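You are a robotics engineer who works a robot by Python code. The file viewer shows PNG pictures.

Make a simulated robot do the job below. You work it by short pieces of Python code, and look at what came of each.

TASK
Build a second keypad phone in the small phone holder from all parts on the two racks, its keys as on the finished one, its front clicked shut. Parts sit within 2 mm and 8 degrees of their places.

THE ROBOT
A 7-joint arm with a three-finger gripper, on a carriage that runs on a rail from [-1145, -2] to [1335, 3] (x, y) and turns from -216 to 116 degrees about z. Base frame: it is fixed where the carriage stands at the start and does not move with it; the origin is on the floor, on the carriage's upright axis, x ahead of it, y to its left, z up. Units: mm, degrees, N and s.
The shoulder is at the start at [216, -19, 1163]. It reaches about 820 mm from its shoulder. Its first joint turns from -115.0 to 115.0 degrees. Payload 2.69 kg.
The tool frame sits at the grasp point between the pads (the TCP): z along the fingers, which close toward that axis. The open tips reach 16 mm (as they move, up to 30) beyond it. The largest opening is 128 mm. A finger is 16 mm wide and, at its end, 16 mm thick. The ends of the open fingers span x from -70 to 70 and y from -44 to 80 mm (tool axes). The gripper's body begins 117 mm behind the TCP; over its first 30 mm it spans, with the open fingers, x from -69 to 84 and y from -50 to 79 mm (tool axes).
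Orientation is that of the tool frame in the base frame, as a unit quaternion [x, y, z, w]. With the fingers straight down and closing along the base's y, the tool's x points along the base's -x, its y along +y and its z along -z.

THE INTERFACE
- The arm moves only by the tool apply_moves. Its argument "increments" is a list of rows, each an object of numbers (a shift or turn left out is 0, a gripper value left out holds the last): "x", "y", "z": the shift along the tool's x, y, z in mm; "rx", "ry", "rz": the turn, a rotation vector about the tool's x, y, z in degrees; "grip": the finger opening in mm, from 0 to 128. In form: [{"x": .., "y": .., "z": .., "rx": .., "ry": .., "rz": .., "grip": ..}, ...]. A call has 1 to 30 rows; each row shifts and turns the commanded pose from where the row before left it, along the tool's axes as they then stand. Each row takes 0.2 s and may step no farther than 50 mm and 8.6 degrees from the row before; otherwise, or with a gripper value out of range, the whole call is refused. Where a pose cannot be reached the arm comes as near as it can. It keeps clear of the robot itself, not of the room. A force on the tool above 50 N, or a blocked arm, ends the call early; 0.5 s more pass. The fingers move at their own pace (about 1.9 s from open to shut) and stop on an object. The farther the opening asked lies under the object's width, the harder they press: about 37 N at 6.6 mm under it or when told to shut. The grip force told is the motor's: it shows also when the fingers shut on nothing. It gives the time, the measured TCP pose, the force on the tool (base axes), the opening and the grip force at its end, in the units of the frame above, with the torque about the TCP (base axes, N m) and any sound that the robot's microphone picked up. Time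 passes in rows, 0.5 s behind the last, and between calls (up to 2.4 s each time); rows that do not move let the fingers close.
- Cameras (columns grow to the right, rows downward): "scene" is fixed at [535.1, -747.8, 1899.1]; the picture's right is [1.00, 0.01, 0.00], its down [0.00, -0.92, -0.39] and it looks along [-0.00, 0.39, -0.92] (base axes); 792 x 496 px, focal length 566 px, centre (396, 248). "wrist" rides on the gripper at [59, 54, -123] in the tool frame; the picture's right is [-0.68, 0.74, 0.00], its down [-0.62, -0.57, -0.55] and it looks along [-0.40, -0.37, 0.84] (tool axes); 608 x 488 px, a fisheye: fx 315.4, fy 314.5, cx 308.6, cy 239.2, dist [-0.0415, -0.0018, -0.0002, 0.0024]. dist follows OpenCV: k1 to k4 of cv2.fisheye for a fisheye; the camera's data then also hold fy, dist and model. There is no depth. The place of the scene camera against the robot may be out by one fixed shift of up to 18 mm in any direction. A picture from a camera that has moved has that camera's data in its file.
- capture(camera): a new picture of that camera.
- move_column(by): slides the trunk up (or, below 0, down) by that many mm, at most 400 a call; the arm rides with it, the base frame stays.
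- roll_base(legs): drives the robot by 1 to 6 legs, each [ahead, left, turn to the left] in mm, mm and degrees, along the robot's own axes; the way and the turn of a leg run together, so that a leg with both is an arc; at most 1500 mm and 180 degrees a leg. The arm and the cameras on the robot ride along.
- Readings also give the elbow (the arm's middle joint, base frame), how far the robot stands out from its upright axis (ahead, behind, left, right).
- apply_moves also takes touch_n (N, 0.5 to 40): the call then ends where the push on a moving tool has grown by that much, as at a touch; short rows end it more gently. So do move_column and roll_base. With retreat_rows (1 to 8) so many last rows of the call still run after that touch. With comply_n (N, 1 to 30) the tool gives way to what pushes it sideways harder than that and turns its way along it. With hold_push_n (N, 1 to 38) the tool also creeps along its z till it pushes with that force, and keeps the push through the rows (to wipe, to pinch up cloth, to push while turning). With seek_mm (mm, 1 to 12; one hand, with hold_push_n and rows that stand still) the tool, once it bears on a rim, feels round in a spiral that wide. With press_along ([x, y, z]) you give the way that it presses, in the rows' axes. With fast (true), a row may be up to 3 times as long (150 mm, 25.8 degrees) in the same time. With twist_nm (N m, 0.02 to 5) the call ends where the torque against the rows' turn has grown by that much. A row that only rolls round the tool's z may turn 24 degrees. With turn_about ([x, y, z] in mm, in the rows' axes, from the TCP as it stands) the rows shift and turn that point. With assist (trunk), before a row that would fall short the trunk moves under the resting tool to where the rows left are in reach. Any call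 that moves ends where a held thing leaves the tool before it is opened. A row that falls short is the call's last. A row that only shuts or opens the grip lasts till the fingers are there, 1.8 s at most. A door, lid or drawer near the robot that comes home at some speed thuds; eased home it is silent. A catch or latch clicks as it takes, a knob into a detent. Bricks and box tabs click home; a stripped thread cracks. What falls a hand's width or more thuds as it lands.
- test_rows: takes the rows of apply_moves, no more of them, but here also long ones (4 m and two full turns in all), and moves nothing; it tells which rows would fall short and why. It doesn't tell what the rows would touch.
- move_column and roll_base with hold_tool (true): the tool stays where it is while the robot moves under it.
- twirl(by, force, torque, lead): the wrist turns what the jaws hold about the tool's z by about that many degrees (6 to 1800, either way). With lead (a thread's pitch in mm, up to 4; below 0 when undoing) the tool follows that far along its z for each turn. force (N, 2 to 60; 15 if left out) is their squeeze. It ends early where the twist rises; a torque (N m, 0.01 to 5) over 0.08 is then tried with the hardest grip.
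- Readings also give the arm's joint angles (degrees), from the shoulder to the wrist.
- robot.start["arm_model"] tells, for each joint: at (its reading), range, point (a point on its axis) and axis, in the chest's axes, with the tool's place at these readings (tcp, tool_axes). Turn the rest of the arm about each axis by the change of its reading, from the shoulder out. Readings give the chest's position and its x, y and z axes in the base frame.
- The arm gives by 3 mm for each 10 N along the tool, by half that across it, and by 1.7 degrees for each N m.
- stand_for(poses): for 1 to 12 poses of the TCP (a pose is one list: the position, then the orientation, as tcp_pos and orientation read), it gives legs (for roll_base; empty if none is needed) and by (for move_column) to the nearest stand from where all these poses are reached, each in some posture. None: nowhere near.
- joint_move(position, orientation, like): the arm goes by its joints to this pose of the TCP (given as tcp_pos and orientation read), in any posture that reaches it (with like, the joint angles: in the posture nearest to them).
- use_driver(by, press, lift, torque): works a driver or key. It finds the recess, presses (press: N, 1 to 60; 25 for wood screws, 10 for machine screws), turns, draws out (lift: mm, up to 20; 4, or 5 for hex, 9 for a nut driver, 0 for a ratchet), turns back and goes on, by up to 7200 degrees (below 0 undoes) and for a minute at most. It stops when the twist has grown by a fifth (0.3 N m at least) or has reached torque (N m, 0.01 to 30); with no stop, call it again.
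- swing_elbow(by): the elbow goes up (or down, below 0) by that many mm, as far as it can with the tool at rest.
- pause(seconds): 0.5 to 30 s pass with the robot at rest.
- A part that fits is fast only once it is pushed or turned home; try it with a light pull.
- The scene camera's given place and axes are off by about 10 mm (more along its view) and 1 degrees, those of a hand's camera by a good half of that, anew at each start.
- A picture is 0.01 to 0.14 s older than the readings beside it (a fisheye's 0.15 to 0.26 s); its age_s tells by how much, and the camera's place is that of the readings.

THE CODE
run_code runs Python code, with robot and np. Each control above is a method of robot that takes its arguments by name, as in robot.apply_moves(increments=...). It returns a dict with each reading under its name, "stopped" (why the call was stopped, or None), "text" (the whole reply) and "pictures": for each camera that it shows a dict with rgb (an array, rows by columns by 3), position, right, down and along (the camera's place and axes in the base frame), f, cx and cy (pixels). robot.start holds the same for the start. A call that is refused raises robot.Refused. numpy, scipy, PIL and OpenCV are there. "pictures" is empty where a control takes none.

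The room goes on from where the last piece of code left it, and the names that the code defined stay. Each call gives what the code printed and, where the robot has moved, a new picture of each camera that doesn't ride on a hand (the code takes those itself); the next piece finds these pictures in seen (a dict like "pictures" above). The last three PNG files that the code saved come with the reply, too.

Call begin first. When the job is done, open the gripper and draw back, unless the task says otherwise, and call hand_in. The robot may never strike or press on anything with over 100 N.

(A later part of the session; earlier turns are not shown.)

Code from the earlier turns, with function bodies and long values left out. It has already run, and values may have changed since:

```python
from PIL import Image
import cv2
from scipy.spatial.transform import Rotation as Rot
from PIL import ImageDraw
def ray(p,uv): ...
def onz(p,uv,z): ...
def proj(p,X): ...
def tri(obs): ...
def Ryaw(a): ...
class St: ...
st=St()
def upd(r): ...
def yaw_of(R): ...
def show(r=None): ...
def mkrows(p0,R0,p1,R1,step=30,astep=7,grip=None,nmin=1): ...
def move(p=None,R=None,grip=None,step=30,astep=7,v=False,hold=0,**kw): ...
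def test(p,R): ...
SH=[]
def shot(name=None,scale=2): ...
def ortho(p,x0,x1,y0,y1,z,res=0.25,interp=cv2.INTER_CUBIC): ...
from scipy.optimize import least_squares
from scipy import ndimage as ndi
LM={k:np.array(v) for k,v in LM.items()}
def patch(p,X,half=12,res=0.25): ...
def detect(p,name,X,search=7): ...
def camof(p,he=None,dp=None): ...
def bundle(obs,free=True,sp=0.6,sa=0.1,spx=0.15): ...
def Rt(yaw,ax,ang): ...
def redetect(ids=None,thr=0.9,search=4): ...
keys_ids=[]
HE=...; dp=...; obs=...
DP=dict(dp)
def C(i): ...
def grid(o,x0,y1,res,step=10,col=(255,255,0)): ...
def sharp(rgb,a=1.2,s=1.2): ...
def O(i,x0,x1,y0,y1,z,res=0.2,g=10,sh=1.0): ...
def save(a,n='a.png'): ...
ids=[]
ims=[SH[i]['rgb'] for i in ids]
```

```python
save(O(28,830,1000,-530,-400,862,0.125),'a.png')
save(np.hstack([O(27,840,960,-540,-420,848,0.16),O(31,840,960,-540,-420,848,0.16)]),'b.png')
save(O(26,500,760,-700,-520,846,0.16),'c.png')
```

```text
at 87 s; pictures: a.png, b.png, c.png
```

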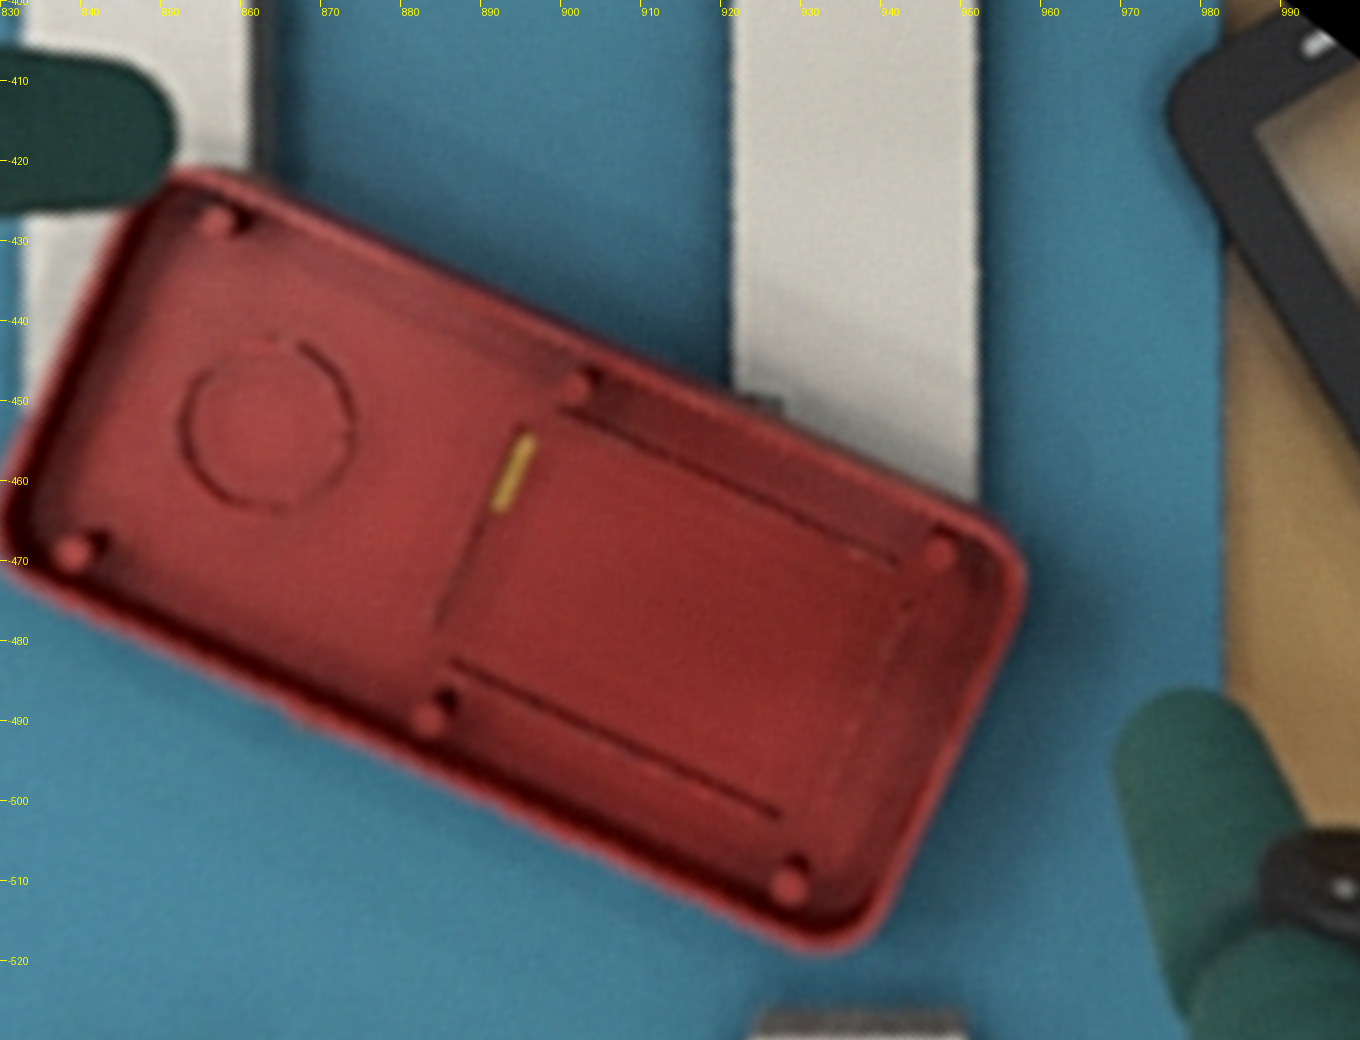

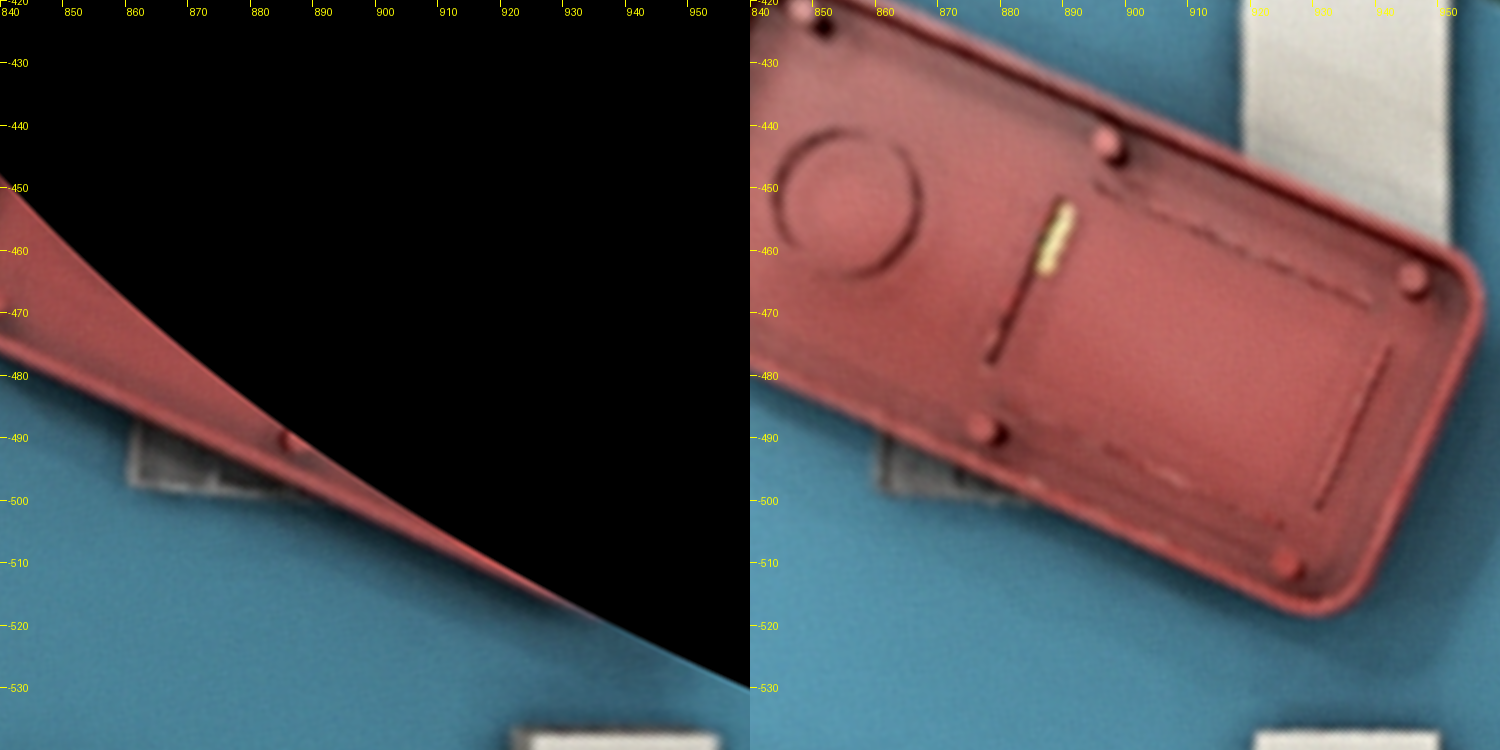

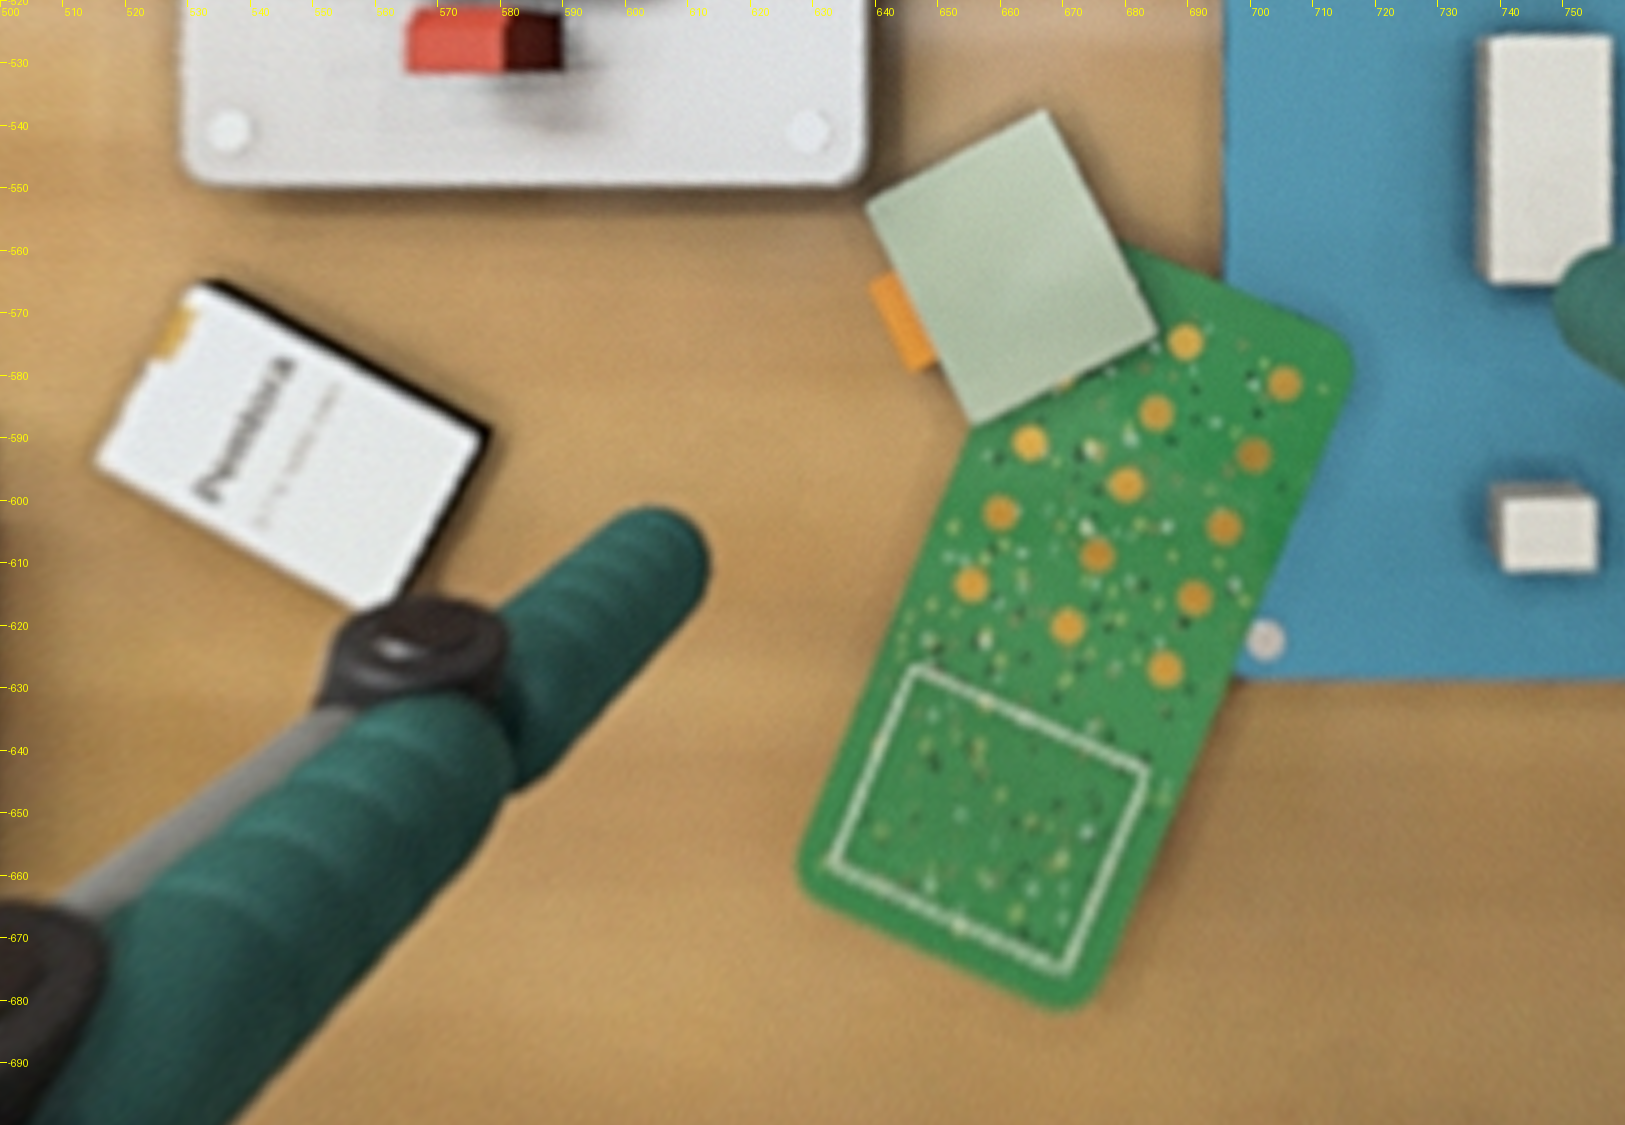

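```python
move((860,-640,940),-90)
move((800,-700,940),-90)
def grip(w,v=False):
    r=upd(robot.apply_moves(increments=[{'grip':float(w)}]))
    if v: show()
    return r
FI={}
for w_ in [128,100,80,60,40,25,12,0]:
    grip(w_);upd(robot.pause(seconds=0.5));show();FI[w_]=shot()['id']
ims=[SH[i]['rgb'] for i in FI.values()]
Image.fromarray(np.vstack([np.hstack((ims+[ims[0]*0])[i:i+3]) for i in (0,3,6)])).save('a.png')
```

```text
t 92.6 p [ 800.9 -700.4  941. ] yaw -90.0 z [0.001, 0.001, -1.0] w 128.0 ff 0.0 F [0.0, -0.3, -0.1] q [-16.7, 2.1, 64.2, 26.1, -35.2, 109.3, -21.1] stop None
   > mean force: [0.05, -0.21, -0.2]
t 93.9 p [ 800.9 -700.3  940.9] yaw -90.0 z [0.001, 0.001, -1.0] w 100.0 ff 0.1 F [0.3, -0.8, -0.3] q [-16.7, 2.1, 64.2, 26.1, -35.2, 109.3, -21.1] stop None
   > mean force: [0.02, 0.16, -0.28]
t 95.2 p [ 800.9 -700.4  941. ] yaw -90.0 z [0.001, 0.001, -1.0] w 79.8 ff 0.0 F [-0.2, -0.1, 0.7] q [-16.7, 2.1, 64.2, 26.1, -35.2, 109.3, -21.1] stop None
   > mean force: [0.16, 0.05, -0.46]
t 96.5 p [ 800.9 -700.4  941. ] yaw -90.0 z [0.001, 0.001, -1.0] w 60.2 ff 0.0 F [-0.6, 0.3, -0.5] q [-16.7, 2.1, 64.2, 26.1, -35.2, 109.3, -21.1] stop None
   > mean force: [-0.16, 0.0, -0.03]
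t 97.9 p [ 800.9 -700.4  940.9] yaw -90.0 z [0.001, 0.001, -1.0] w 39.8 ff 0.0 F [-0.8, 0.0, 0.2] q [-16.7, 2.1, 64.2, 26.1, -35.2, 109.3, -21.1] stop None
   > mean force: [0.25, -0.02, -0.29]
t 99.0 p [ 800.9 -700.4  941. ] yaw -90.0 z [0.001, 0.001, -1.0] w 24.6 ff 0.1 F [0.1, -0.5, -0.2] q [-16.7, 2.1, 64.2, 26.1, -35.2, 109.3, -21.1] stop None
   > mean force: [-0.43, 0.37, -0.28]
t 100.1 p [ 800.9 -700.4  940.9] yaw -90.0 z [0.001, 0.001, -1.0] w 11.9 ff 0.1 F [0.8, -1.0, -0.2] q [-16.7, 2.1, 64.2, 26.1, -35.2, 109.3, -21.1] stop None
   > mean force: [0.33, 0.15, -0.13]
t 101.1 p [ 800.9 -700.4  940.9] yaw -90.0 z [0.001, 0.001, -1.0] w 2.4 ff 36.1 F [-0.2, 0.0, 0.0] q [-16.7, 2.1, 64.2, 26.1, -35.2, 109.3, -21.1] stop None
   > mean force: [0.06, 0.08, -0.08]
at 101 s; pictures: scene, a.png
```

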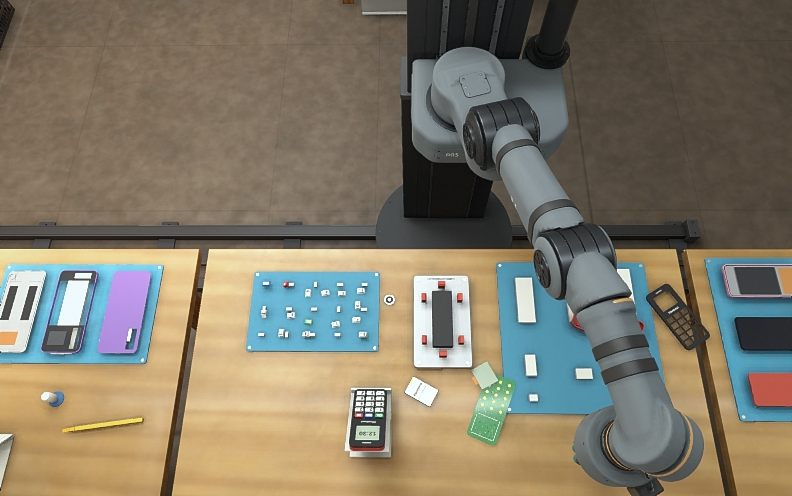

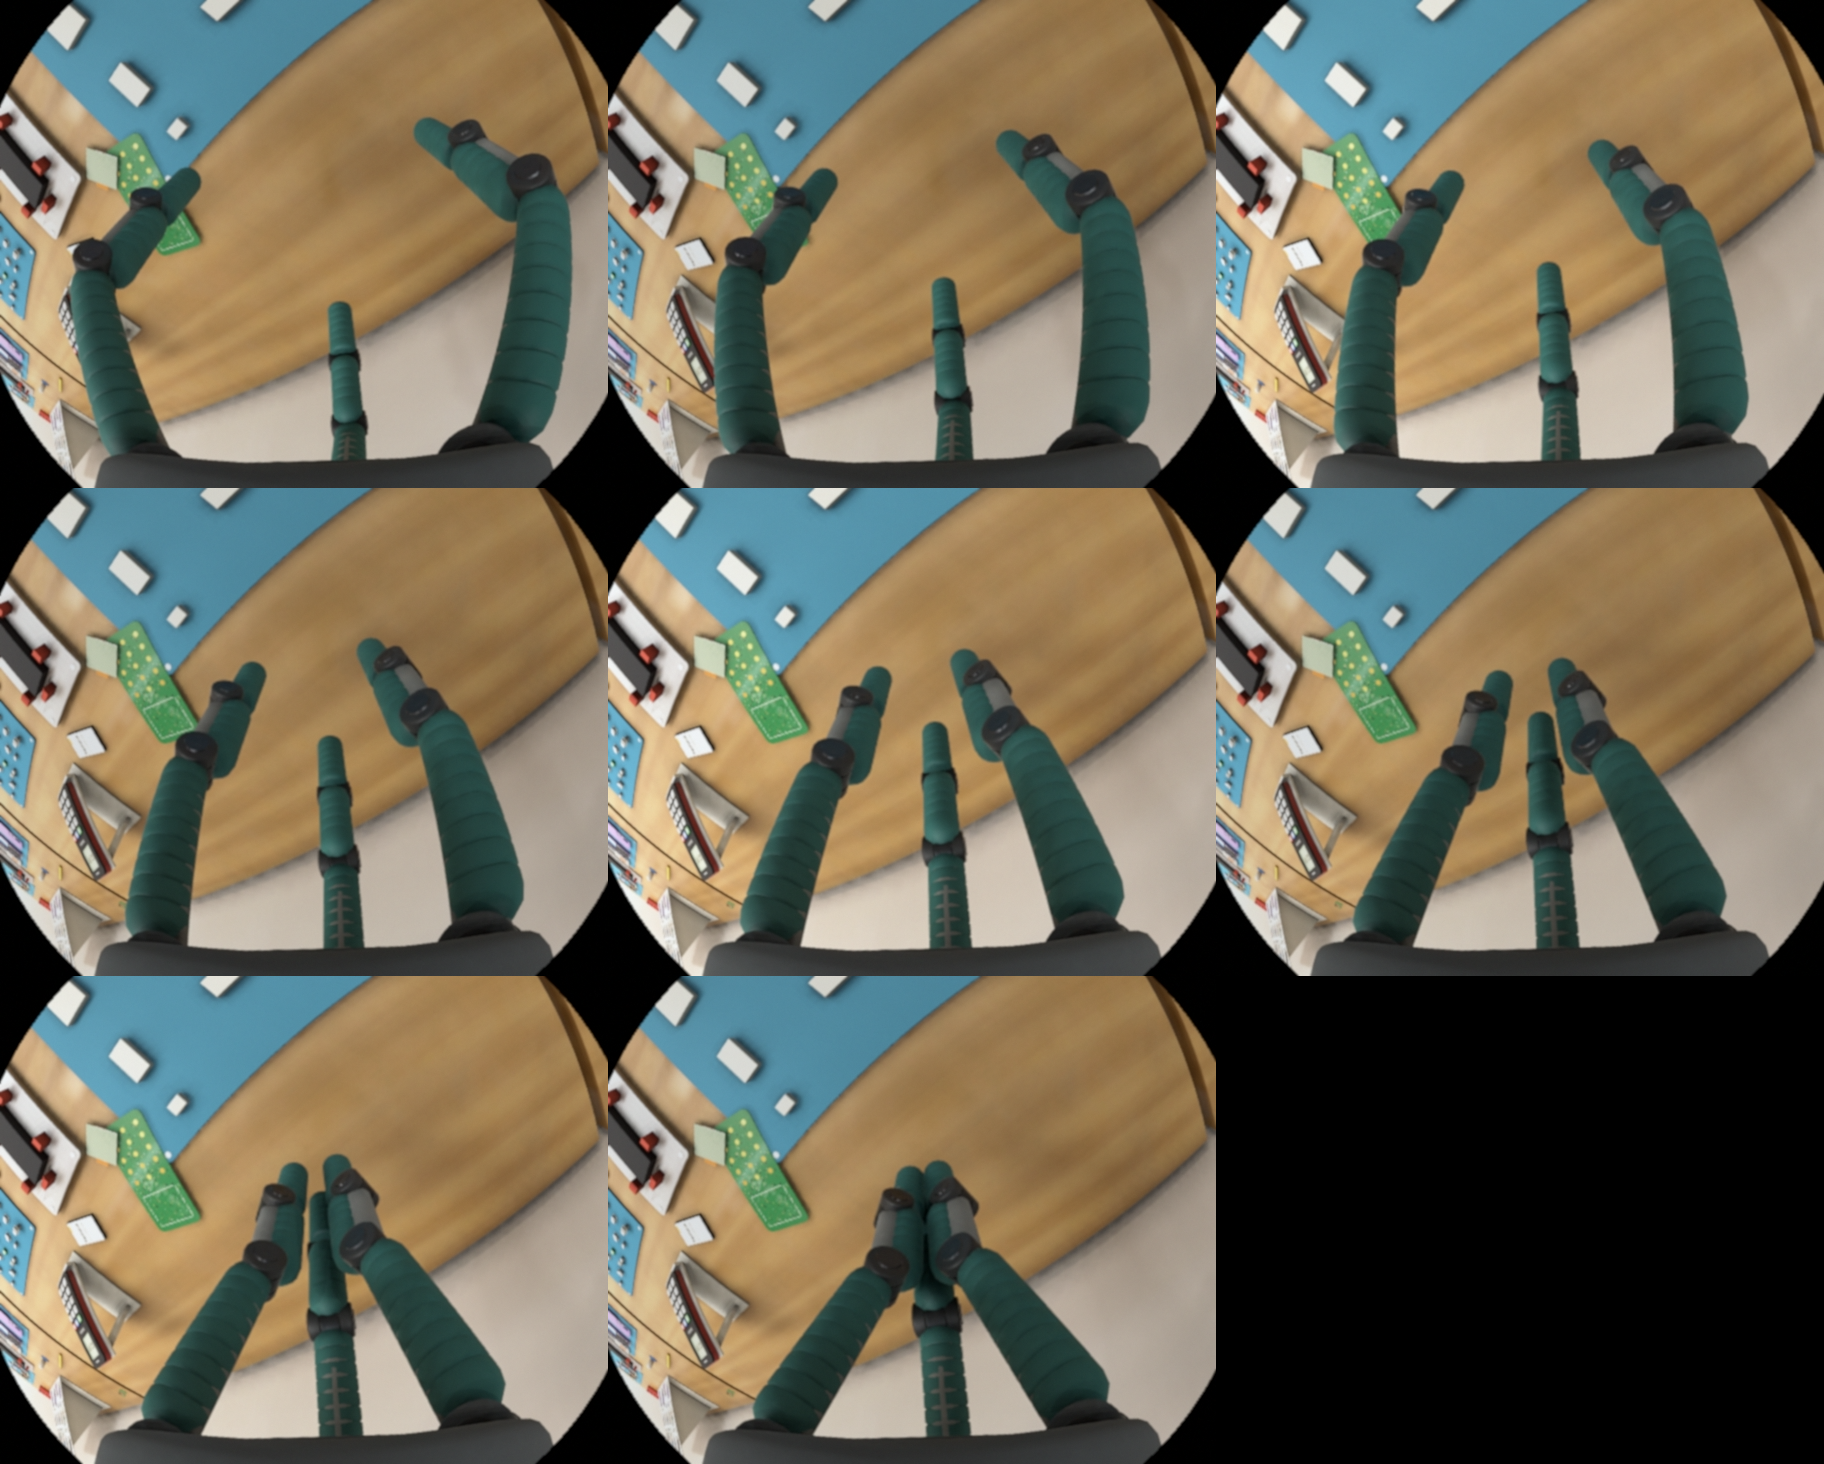

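```python
ps=[];Rs=[]
for p in SH[:33]:
    c=camof(p);Rc=np.stack([c['right'],c['down'],c['along']],1)
    ps.append(p['tR'].T@(c['position']-p['tp']));Rs.append(p['tR'].T@Rc)
CT=np.mean(ps,0);CR=Rot.from_matrix(Rs).mean().as_matrix()
print(CT,CR)
def toolcam(p):
    q=dict(SH[p] if np.isscalar(p) else p);q['position']=CT;q['right'],q['down'],q['along']=CR.T;return q
AZ=np.radians([90,-30,210])
def tipmask(rgb):
    f=rgb.astype(float);return (f[...,1]-f[...,0])/(f.sum(2)+1)
res={}
tiles=[]
for w_,i in FI.items():
    if w_ in (0,): continue
    c=toolcam(i);wr=SH[i]['w'];m=tipmask(SH[i]['rgb'])
    row=[]
    for a in AZ:
        # fit sphere centre by rays through silhouette edge points on the tip arc
        z0=8+14*(1-(wr/128)**2)
        X=np.array([(wr/2+8)*np.cos(a),(wr/2+8)*np.sin(a),z0])
        for it in range(3):
            u0=proj(c,X)[0];u1=proj(c,X+[0,0,5])[0];ax=(u1-u0)/np.linalg.norm(u1-u0)
            rpx=315*8/np.linalg.norm(X-CT)
            pts=[]
            for t in np.radians(np.arange(-70,71,10)):
                d=np.array([ax[0]*np.cos(t)-ax[1]*np.sin(t),ax[0]*np.sin(t)+ax[1]*np.cos(t)])
                s_=np.arange(rpx-6,rpx+6,0.1);P=u0+s_[:,None]*d
                v=ndi.map_coordinates(SH[i]['rgb'][...,0].astype(float)**1.0,[P[:,1],P[:,0]],order=1)
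                g=np.gradient(ndi.gaussian_filter1d(v,5));pts.append(P[g.argmax()])
            D=ray(c,pts)
            f=lambda z:np.linalg.norm(np.cross(D,np.array([X[0],X[1],z[0]])-CT+z[1]*np.array([-np.sin(a),np.cos(a),0])),axis=1)-8
            s_=least_squares(f,[X[2],0],loss='soft_l1',f_scale=0.2);X[2]=s_.x[0]
        row.append((s_.x.round(2).tolist(),round(float(np.std(s_.fun)),2)))
    print(wr,row)
Image.fromarray(np.hstack([SH[FI[60]]['rgb'][120:330,210:430],SH[FI[25]]['rgb'][120:330,210:430]])).resize((1760,840),Image.BICUBIC).save('a.png')
```

```text
[  62.65   51.66 -131.55] [[-0.67 -0.62 -0.4 ]
 [ 0.74 -0.56 -0.37]
 [ 0.01 -0.55  0.84]]
128.0 [([10.17, -0.68], 0.09), ([9.6, 1.23], 0.1), ([10.94, 0.51], 0.12)]
100.0 [([19.94, -0.12], 0.1), ([17.47, 1.21], 0.14), ([19.35, 0.38], 0.1)]
79.8 [([28.81, 1.64], 0.07), ([19.03, 1.97], 0.21), ([22.9, 0.35], 0.08)]
60.2 [([25.63, -0.09], 0.08), ([21.06, 1.85], 0.21), ([25.19, 0.3], 0.11)]
39.8 [([26.29, -0.05], 0.06), ([-134.39, 68.6], 0.0), ([25.47, 0.34], 0.07)]
24.6 [([25.79, 0.01], 0.08), ([36.04, -3.55], 0.34), ([24.82, 0.32], 0.08)]
11.9 [([23.55, -0.34], 0.08), ([28.4, -1.88], 0.02), ([23.5, 1.06], 0.86)]
at 101 s; pictures: a.png
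```

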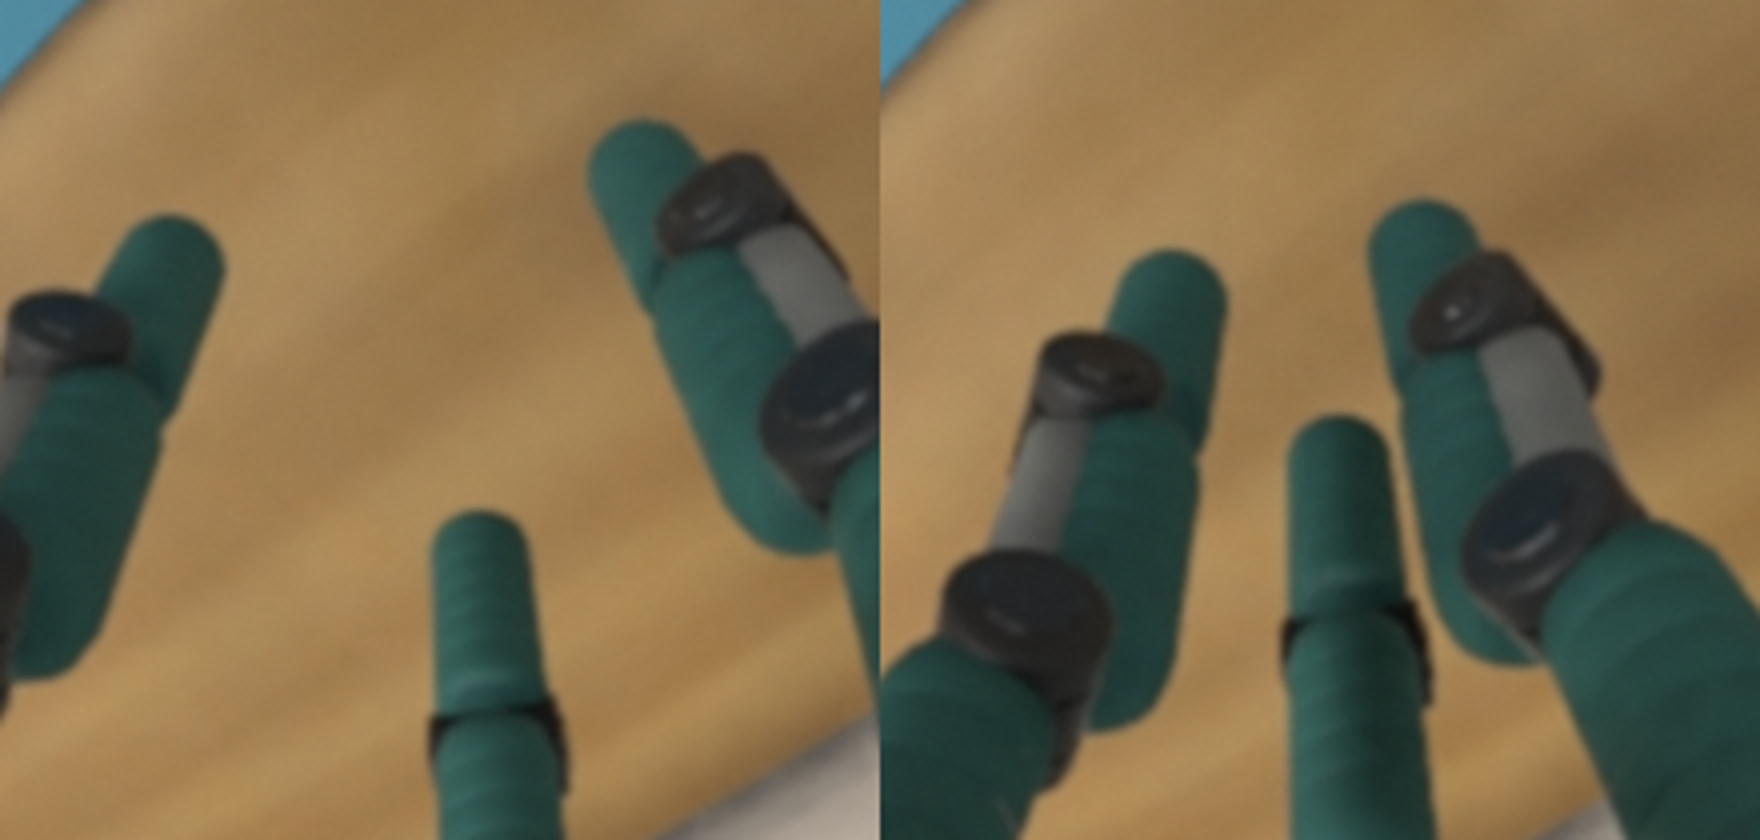

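```python
edges={}
for w_,i in FI.items():
    if w_ in (0,12): continue
    c=toolcam(i);wr=SH[i]['w']
    for k,a in enumerate(AZ):
        if k==1 and w_>=60 : continue
        z0={128:10.5,100:19.5,80:23,60:25.3,40:25.7,25:25}[w_]
        X=np.array([(wr/2+8)*np.cos(a),(wr/2+8)*np.sin(a),z0])
        u0=proj(c,X)[0];u1=proj(c,X+[0,0,5])[0];ax=(u1-u0)/np.linalg.norm(u1-u0)
        rpx=315*8/np.linalg.norm(X-CT);pts=[]
        lin=(SH[i]['rgb'][...,0]/255.)**2.2
        for t in np.radians(np.arange(-110,111,8) if k==2 else np.arange(-80,81,8)):
            d=np.array([ax[0]*np.cos(t)-ax[1]*np.sin(t),ax[0]*np.sin(t)+ax[1]*np.cos(t)])
            s_=np.arange(rpx-6,rpx+6,0.1);P=u0+s_[:,None]*d
            v=ndi.map_coordinates(SH[i]['rgb'][...,0].astype(float),[P[:,1],P[:,0]],order=1)
            lo,hi=v[:15].mean(),v[-15:].mean()
            if hi-lo<60: continue
            pts.append(P[np.argmax(v>(lo+hi)/2)])
        edges[w_,k]=ray(c,pts)
th=np.radians(np.arange(0,360,3))
def sd(D,cen,R,rho,ze):
    zs=ze-rho-np.array([0,1,2,4,6,9])
    P=np.concatenate([np.stack([cen[0]+(R-rho)*np.cos(th),cen[1]+(R-rho)*np.sin(th),np.full(len(th),z)],1) for z in zs])-CT
    # outward distance
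    dd=np.linalg.norm(np.cross(D[:,None,:],P[None]),axis=2)
    return dd.min(1)-rho
for rho in [0.5,1,2,3,4,5,6,7,7.9]:
    out=[];tot=[]
    for (w_,k),D in edges.items():
        if k!=2: continue
        a=AZ[k];wr=SH[FI[w_]]['w']
        f=lambda x: sd(D,np.array([(wr/2+8)*np.cos(a)-x[1]*np.sin(a),(wr/2+8)*np.sin(a)+x[1]*np.cos(a)]),x[2],min(rho,x[2]-.01),x[0])
        s_=least_squares(f,[{128:10.5,100:19.5,80:23,60:25.3,40:25.7,25:25}[w_]+rho*0.9-1,0.3,7.6])
        out.append(s_.x.round(1).tolist());tot+=list(s_.fun)
    print(rho,np.std(tot).round(3),out)
```

```text
0.5 0.087 [[14.5, 0.4, 7.7], [22.7, 0.4, 7.7], [26.3, 0.3, 7.6], [28.4, 0.3, 7.7], [28.5, 0.3, 7.7], [28.6, 0.5, 7.4]]
1 0.08 [[14.8, 0.4, 7.7], [23.0, 0.4, 7.7], [26.6, 0.3, 7.6], [28.8, 0.3, 7.7], [28.9, 0.3, 7.7], [28.8, 0.4, 7.4]]
2 0.067 [[15.4, 0.4, 7.7], [23.7, 0.4, 7.7], [27.3, 0.3, 7.6], [29.5, 0.3, 7.7], [29.6, 0.3, 7.7], [29.5, 0.4, 7.4]]
3 0.058 [[16.0, 0.4, 7.7], [24.4, 0.4, 7.7], [28.0, 0.3, 7.6], [30.2, 0.3, 7.7], [30.3, 0.3, 7.7], [30.2, 0.4, 7.4]]
4 0.056 [[16.7, 0.4, 7.8], [25.0, 0.4, 7.7], [28.7, 0.3, 7.7], [30.9, 0.3, 7.7], [31.1, 0.3, 7.7], [31.0, 0.4, 7.5]]
5 0.062 [[17.3, 0.4, 7.8], [25.7, 0.4, 7.8], [29.4, 0.3, 7.7], [31.6, 0.3, 7.7], [31.8, 0.3, 7.7], [31.7, 0.4, 7.5]]
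6 0.074 [[17.9, 0.4, 7.8], [26.4, 0.4, 7.8], [30.1, 0.3, 7.7], [32.3, 0.3, 7.7], [32.5, 0.3, 7.7], [32.4, 0.4, 7.5]]
7 0.088 [[18.5, 0.4, 7.8], [27.0, 0.4, 7.8], [30.8, 0.3, 7.7], [33.0, 0.3, 7.7], [33.3, 0.3, 7.7], [33.1, 0.4, 7.5]]
7.9 0.101 [[19.1, 0.4, 7.8], [27.6, 0.4, 7.8], [31.3, 0.3, 7.7], [33.6, 0.3, 7.7], [33.8, 0.3, 7.7], [33.5, 0.4, 7.5]]
at 101 s; pictures: none, as the robot has not moved
```

```python
def localize(p,names=None,thr=0.9,v=False):
    i=p if np.isscalar(p) else p['id'];p=SH[i]
    # prior: mean of camera reading and tcp reading
    c=camof(p);pos2=p['tp']+p['tR']@CT;Rc=np.stack([c['right'],c['down'],c['along']],1)
    d0=np.concatenate([(pos2-c['position'])*0.4,Rot.from_matrix(p['tR']@CR@Rc.T).as_rotvec(degrees=True)*0.25])
    dp=d0.copy();ob=[]
    for it in range(2):
        c=camof(p,HE,dp);ob=[]
        for k in (names or LM):
            d=detect(c,k,LM[k],3.5 if it==0 else 2.)
            if d is not None and d[1]>thr: ob.append((k,d[0]))
        if not ob: break
        def f(x):
            c=camof(p,HE,x)
            return np.concatenate([(proj(c,LM[k])[0]-uv)/0.12 for k,uv in ob]+[(x-d0)[:3]/0.45,(x-d0)[3:]/0.08])
        s_=least_squares(f,dp,loss='soft_l1',f_scale=2);dp=s_.x
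    DP[i]=dp
    if v: print('loc',i,[k for k,_ in ob],dp,'res',np.abs(s_.fun[:-6]).max()*0.12 if ob else None)
    return dp
def tcp_of(i):
    c=C(i);Rc=np.stack([c['right'],c['down'],c['along']],1);R=Rc@CR.T
    return c['position']-R@CT,R
grip(128)
move((700,-600,940),-90)
move((585,-470,915),-90,hold=3,v=True)
def rel(d,hold=2,**kw):
    t=st.R.T@np.array(d,float);n=int(max(1,np.ceil(np.linalg.norm(d)/30)))
    return upd(robot.apply_moves(increments=[dict(x=t[0]/n,y=t[1]/n,z=t[2]/n)]*n+[{}]*hold,**kw))
tot=np.zeros(3);P0=None
for d in [(0,0,0),(0,0,0),(0.5,0,0),(0.5,0,0),(-0.5,0,0),(-0.5,0,0),(0,0.5,0),(0,-1,0),(0,0,-1),(0,0,-10),(0,0,11),(10,0,0),(-10,0,0),(0,10,0),(0,-10,0),(0,0,0)]:
    rel(d);tot+=d;p=shot();localize(p);P,R=tcp_of(p['id'])
    if P0 is None: P0=P;localize(p,v=True)
    print(tot,'vis err',P-P0-tot,'read err',st.p-P0-tot,'camread',DP[p['id']][:3],'yaw %.2f'%yaw_of(R),R[:2,2]*57.3,st.q)
```

```text
t 106.4 p [ 586.3 -470.5  914.4] yaw -90.2 z [0.001, 0.004, -1.0] w 127.9 ff 0.0 F [0.0, 0.3, -0.7] q [-36.5, 61.8, 21.5, 117.5, -12.7, 48.0, -37.9] stop None
   > mean force: [-0.05, 0.38, -0.11]
   > joints allow a turn about the tool's z of: [210.0, -140.0]
loc 40 ['k1', 'k2', 'h1', 'h2', 'h3', 'h4'] [-0.84 -0.11 -0.58  0.07  0.02 -0.02] res 0.2628050353614526
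[0. 0. 0.] vis err [0. 0. 0.] read err [ 0.14  0.15 -0.38] camread [-0.84 -0.11 -0.58] yaw -90.22 [0.05 0.29] [-36.5  61.8  21.6 117.5 -12.7  48.  -37.8]
[0. 0. 0.] vis err [ 0.26  0.14 -0.03] read err [ 0.14  0.15 -0.38] camread [-0.44  0.09 -0.65] yaw -90.20 [0.03 0.28] [-36.5  61.8  21.6 117.5 -12.7  48.  -37.8]
[0.5 0.  0. ] vis err [-0.23  0.16 -0.07] read err [-0.46  0.15 -0.38] camread [-0.4   0.11 -0.71] yaw -90.20 [0.01 0.27] [-36.5  61.8  21.6 117.5 -12.7  48.  -37.8]
[1. 0. 0.] vis err [-0.76  0.12 -0.11] read err [-0.86  0.25 -0.38] camread [-0.45  0.04 -0.72] yaw -90.20 [0.02 0.29] [-36.5  61.8  21.6 117.5 -12.7  48.  -37.8]
[0.5 0.  0. ] vis err [-0.26  0.16 -0.05] read err [-0.36  0.15 -0.38] camread [-0.44  0.1  -0.67] yaw -90.20 [0.02 0.28] [-36.5  61.8  21.6 117.5 -12.7  48.  -37.8]
[0. 0. 0.] vis err [-0.77  0.16 -0.03] read err [-1.36  0.05 -0.28] camread [-0.81 -0.12  0.28] yaw -90.18 [-0.01  0.26] [-36.4  61.8  21.6 117.4 -12.7  48.  -38. ]
[0.  0.5 0. ] vis err [-0.91  0.69 -0.27] read err [-0.46  0.25 -1.28] camread [-1.04 -0.85 -0.24] yaw -90.22 [0.05 0.31] [-36.4  61.9  21.4 117.7 -12.6  47.9 -38.1]
[ 0.  -0.5  0. ] vis err [-0.82  0.51 -0.11] read err [0.54 0.45 0.22] camread [-0.71 -0.2  -0.8 ] yaw -90.21 [-0.02  0.26] [-36.3  61.8  21.6 117.4 -12.7  48.  -38. ]
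[ 0.  -0.5 -1. ] vis err [-0.79  0.67 -0.14] read err [-0.56  1.15 -0.48] camread [-0.51 -0.41  0.67] yaw -90.21 [-0.    0.24] [-36.4  61.8  21.7 117.5 -12.6  47.8 -37.9]
[  0.   -0.5 -11. ] vis err [-0.72  0.79 -0.5 ] read err [-1.16  1.15 -1.18] camread [-2.06 -0.52 -0.18] yaw -90.24 [0.06 0.29] [-36.7  62.2  23.2 118.1 -11.9  45.3 -37.3]
[ 0.  -0.5  0. ] vis err [-0.71  0.95 -0.08] read err [ 0.14  0.55 -0.88] camread [-0.25  1.17 -0.14] yaw -90.19 [-0.09  0.25] [-36.2  61.6  21.5 117.6 -12.7  47.9 -37.9]
[10.  -0.5  0. ] vis err [-0.45  1.11  0.81] read err [-0.06  1.75 -0.18] camread [0.53 0.14 0.71] yaw -90.17 [-0.12  0.25] [-37.3  61.3  21.1 118.1 -12.6  47.8 -36.5]
[ 0.  -0.5  0. ] vis err [-0.4   0.85 -0.16] read err [ 1.64  0.45 -1.58] camread [-0.83 -0.51 -1.29] yaw -90.20 [0.08 0.32] [-36.1  61.4  21.5 117.8 -12.6  47.8 -37.8]
[0.  9.5 0. ] vis err [-0.1   1.37  0.6 ] read err [0.04 2.05 0.32] camread [0.59 0.84 0.08] yaw -90.18 [-0.03  0.24] [-36.4  62.7  20.  120.  -12.3  46.8 -38.5]
[ 0.  -0.5  0. ] vis err [ 0.11  0.88 -0.22] read err [0.84 1.15 0.52] camread [-0.34 -1.18  0.28] yaw -90.26 [0.03 0.31] [-36.   61.2  21.4 117.8 -12.7  47.9 -37.6]
[ 0.  -0.5  0. ] vis err [ 0.33  1.15 -0.09] read err [1.04 1.05 0.42] camread [-0.34 -0.8   0.48] yaw -90.21 [0.02 0.28] [-36.   61.2  21.3 117.9 -12.6  47.8 -37.7]
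at 118 s; pictures: scene
```

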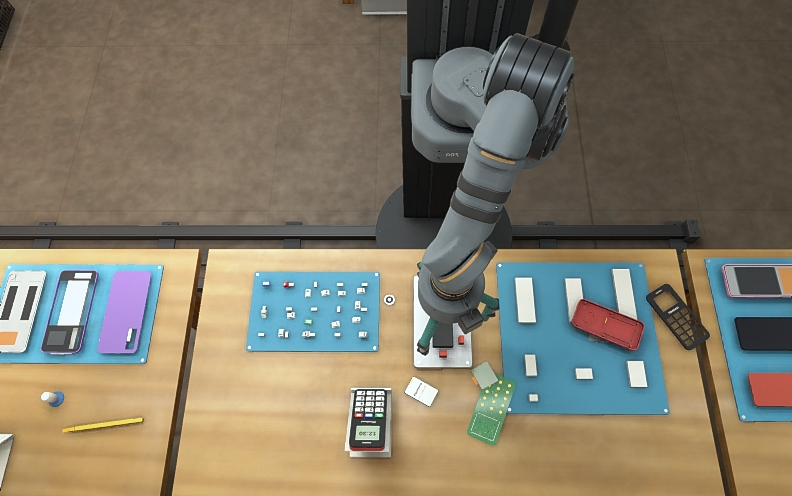

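```python
def tip(w): return 30.4-68.4+np.sqrt(68.4**2-(w/2-22)**2)
ringX=LM['ring'].copy()
print(tri([(C(23),(292,67)),(C(24),(843-608,154))]))
save(np.hstack([O(23,520,650,-560,-360,862,0.2),O(24,520,650,-560,-360,862,0.2),O(40,520,650,-560,-360,862,0.2)]),'a.png')
def look(v=False,names=None):
    p=shot();localize(p,names,v=v);P,R=tcp_of(p['id']);st.vp=P;st.vR=R;return p['id']
def down(dist,step=0.5,touch=2.,d=(0,0,-1)):
    t=st.R.T@np.array(d,float)*step;n=int(np.ceil(dist/step))
    while n>0:
        m=min(n,30);n-=m
        r=upd(robot.apply_moves(increments=[dict(x=t[0],y=t[1],z=t[2])]*m,touch_n=touch))
        if r['stopped']: break
    return r
def force(t=0.6):
    r=upd(robot.pause(seconds=t));return np.array(r['mean force'])
move((498,-490,915),-90);grip(12)
move((498,-490,880),-90,hold=2);i=look();print(st.vp,st.vp[2]-tip(12),force())
r=down(14);show();i=look();print(st.vp,st.vp[2]-tip(12),force())
for k in range(4):
    rel((0,0,0.5));i=look();print(st.vp,st.vp[2]-tip(12),force())
rel((0,0,30))
```

```text
(array([ 573.43, -400.53,  786.4 ]), [array([ 11.9, -10.1]), array([10.2,  9.8])])
[ 498.04 -489.48  880.06] 851.5578772895907 [-0.5  -0.25  0.25]
t 128.8 p [ 499.3 -490.8  867.4] yaw -89.8 z [-0.003, -0.0, -1.0] w 12.1 ff 0.0 F [0.1, 0.8, 0.8] q [-25.7, 59.7, 32.9, 110.7, -11.1, 42.0, -45.2] stop stopped in row 28: the force on the tool changed by as much as was asked; the commanded pose now lies on the row's line, as far along as the tool got
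   > joints allow a turn about the tool's z of: [220.0, -140.0]
   > stopped in row 28: the force on the tool changed by as much as was asked; the commanded pose now lies on the row's line, as far along as the tool got
[ 498.83 -491.28  868.43] 839.9228698673934 [-0.07  0.38 -0.01]
[ 497.89 -491.24  868.51] 840.0083006429384 [0.34 0.03 0.05]
[ 497.87 -491.23  868.51] 840.0103855949146 [0.04 0.23 0.4 ]
[ 497.88 -491.2   869.47] 840.971568834814 [0.12 0.16 0.06]
[ 497.86 -491.23  869.44] 840.9384601811581 [ 0.18  0.09 -0.13]
at 135 s; pictures: scene, a.png
```

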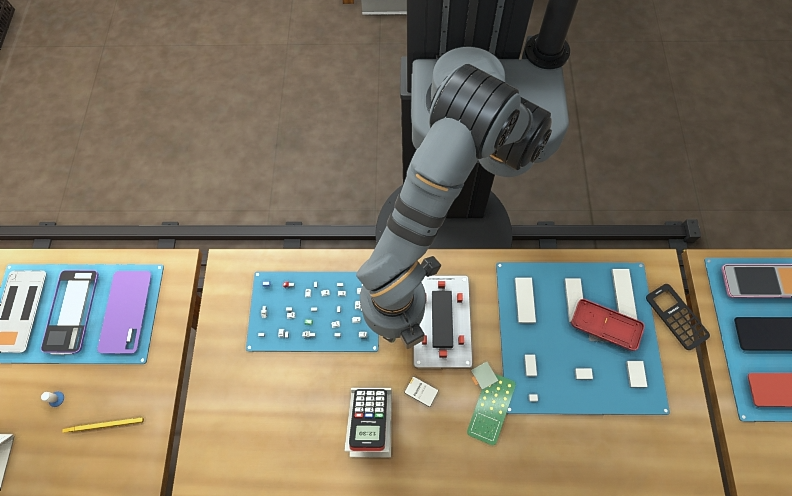

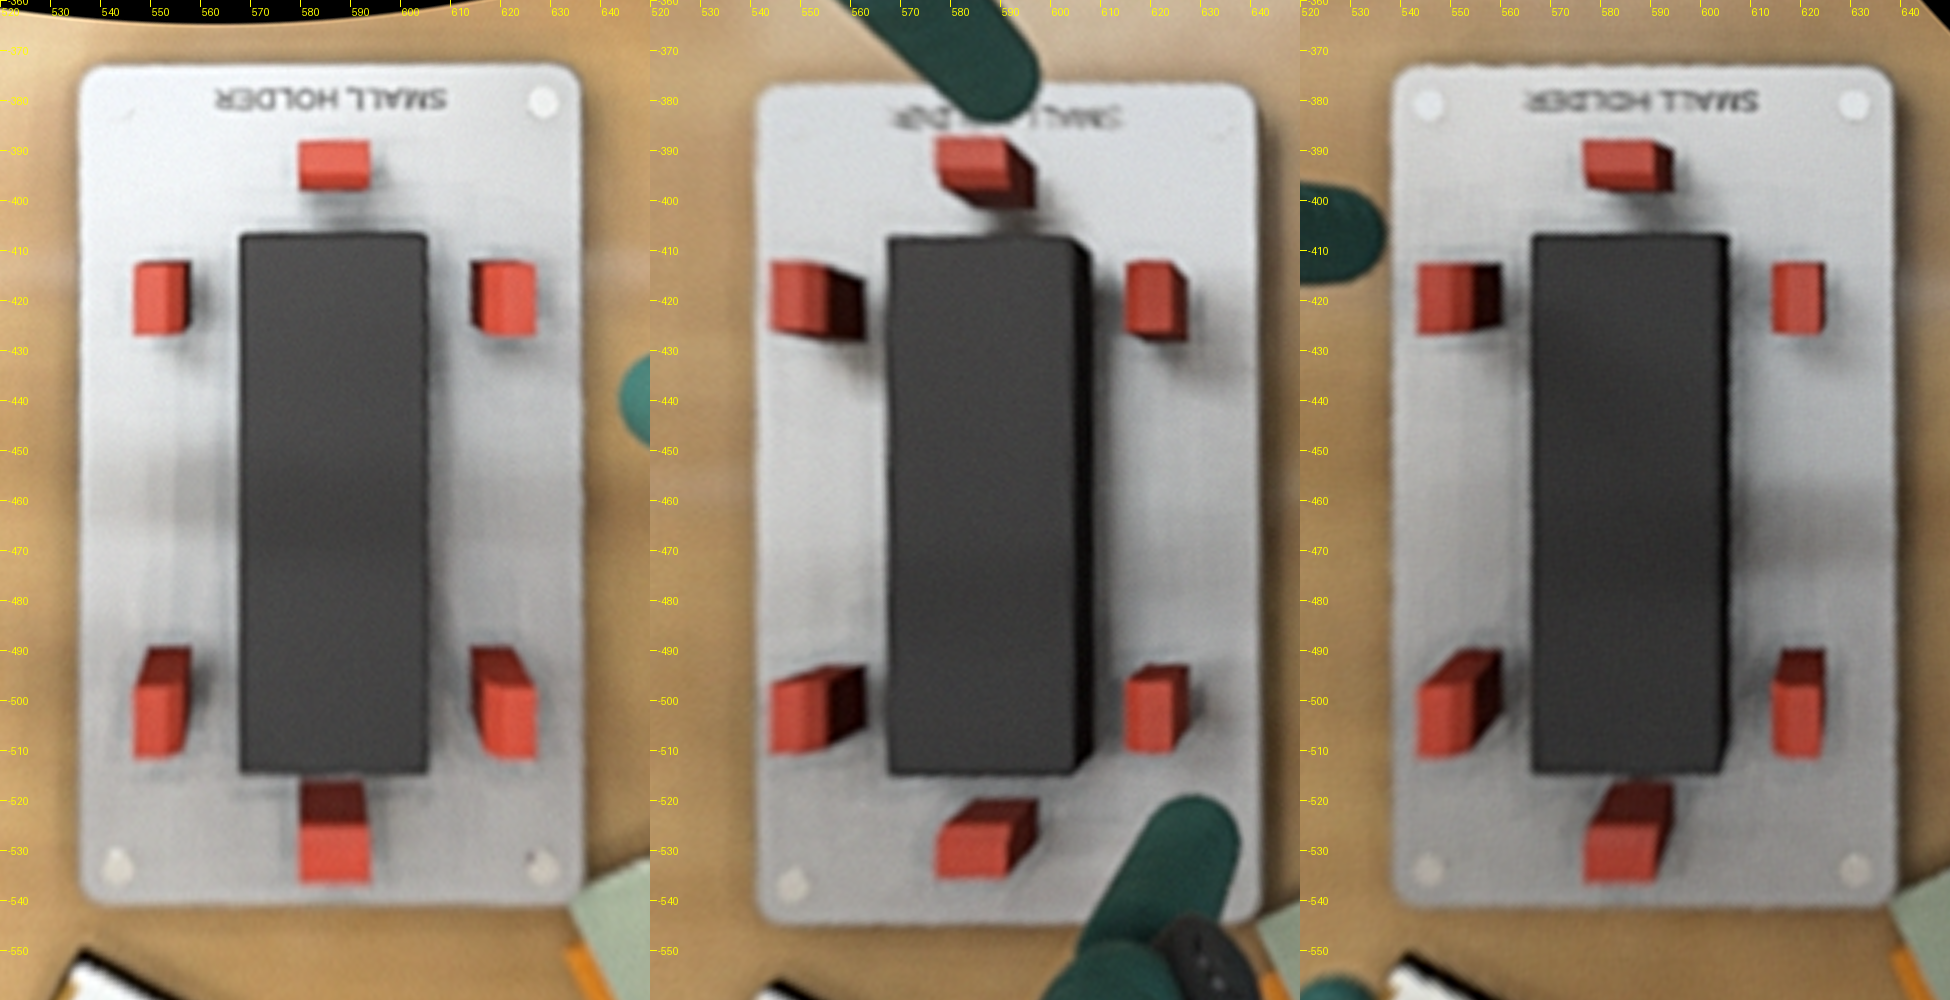

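```python
print(onz(C(30),[(679-608,1049-976),(1057-608,1035-976),(990-608,1318-976)],845), onz(C(26),[(333,689-488)],845))
grip(128)
move((600,-480,930),-90)
ids=[]
for pos,yaw in [((760,-430,930),-90),((850,-520,915),-90),((860,-480,915),-135),((940,-500,915),-45),((900,-520,915),0),((930,-450,915),-225),((990,-480,915),-135)]:
    if abs(yaw-yaw_of(st.R))>150: move(None,-110)
    move(pos,yaw,hold=3);ids.append(shot()['id'])
print(ids)
ims=[SH[i]['rgb'] for i in ids]
Image.fromarray(np.vstack([np.hstack((ims+[ims[0]*0]*2)[i:i+3]) for i in (0,3,6)])).save('a.png')
```

```text
[[ 705.67 -348.3   845.  ]
 [ 979.19 -347.51  845.  ]
 [ 977.7  -618.95  845.  ]] [[ 702.73 -623.09  845.  ]]
[62, 63, 64, 65, 66, 67, 68]
at 163 s; pictures: scene, a.png
```

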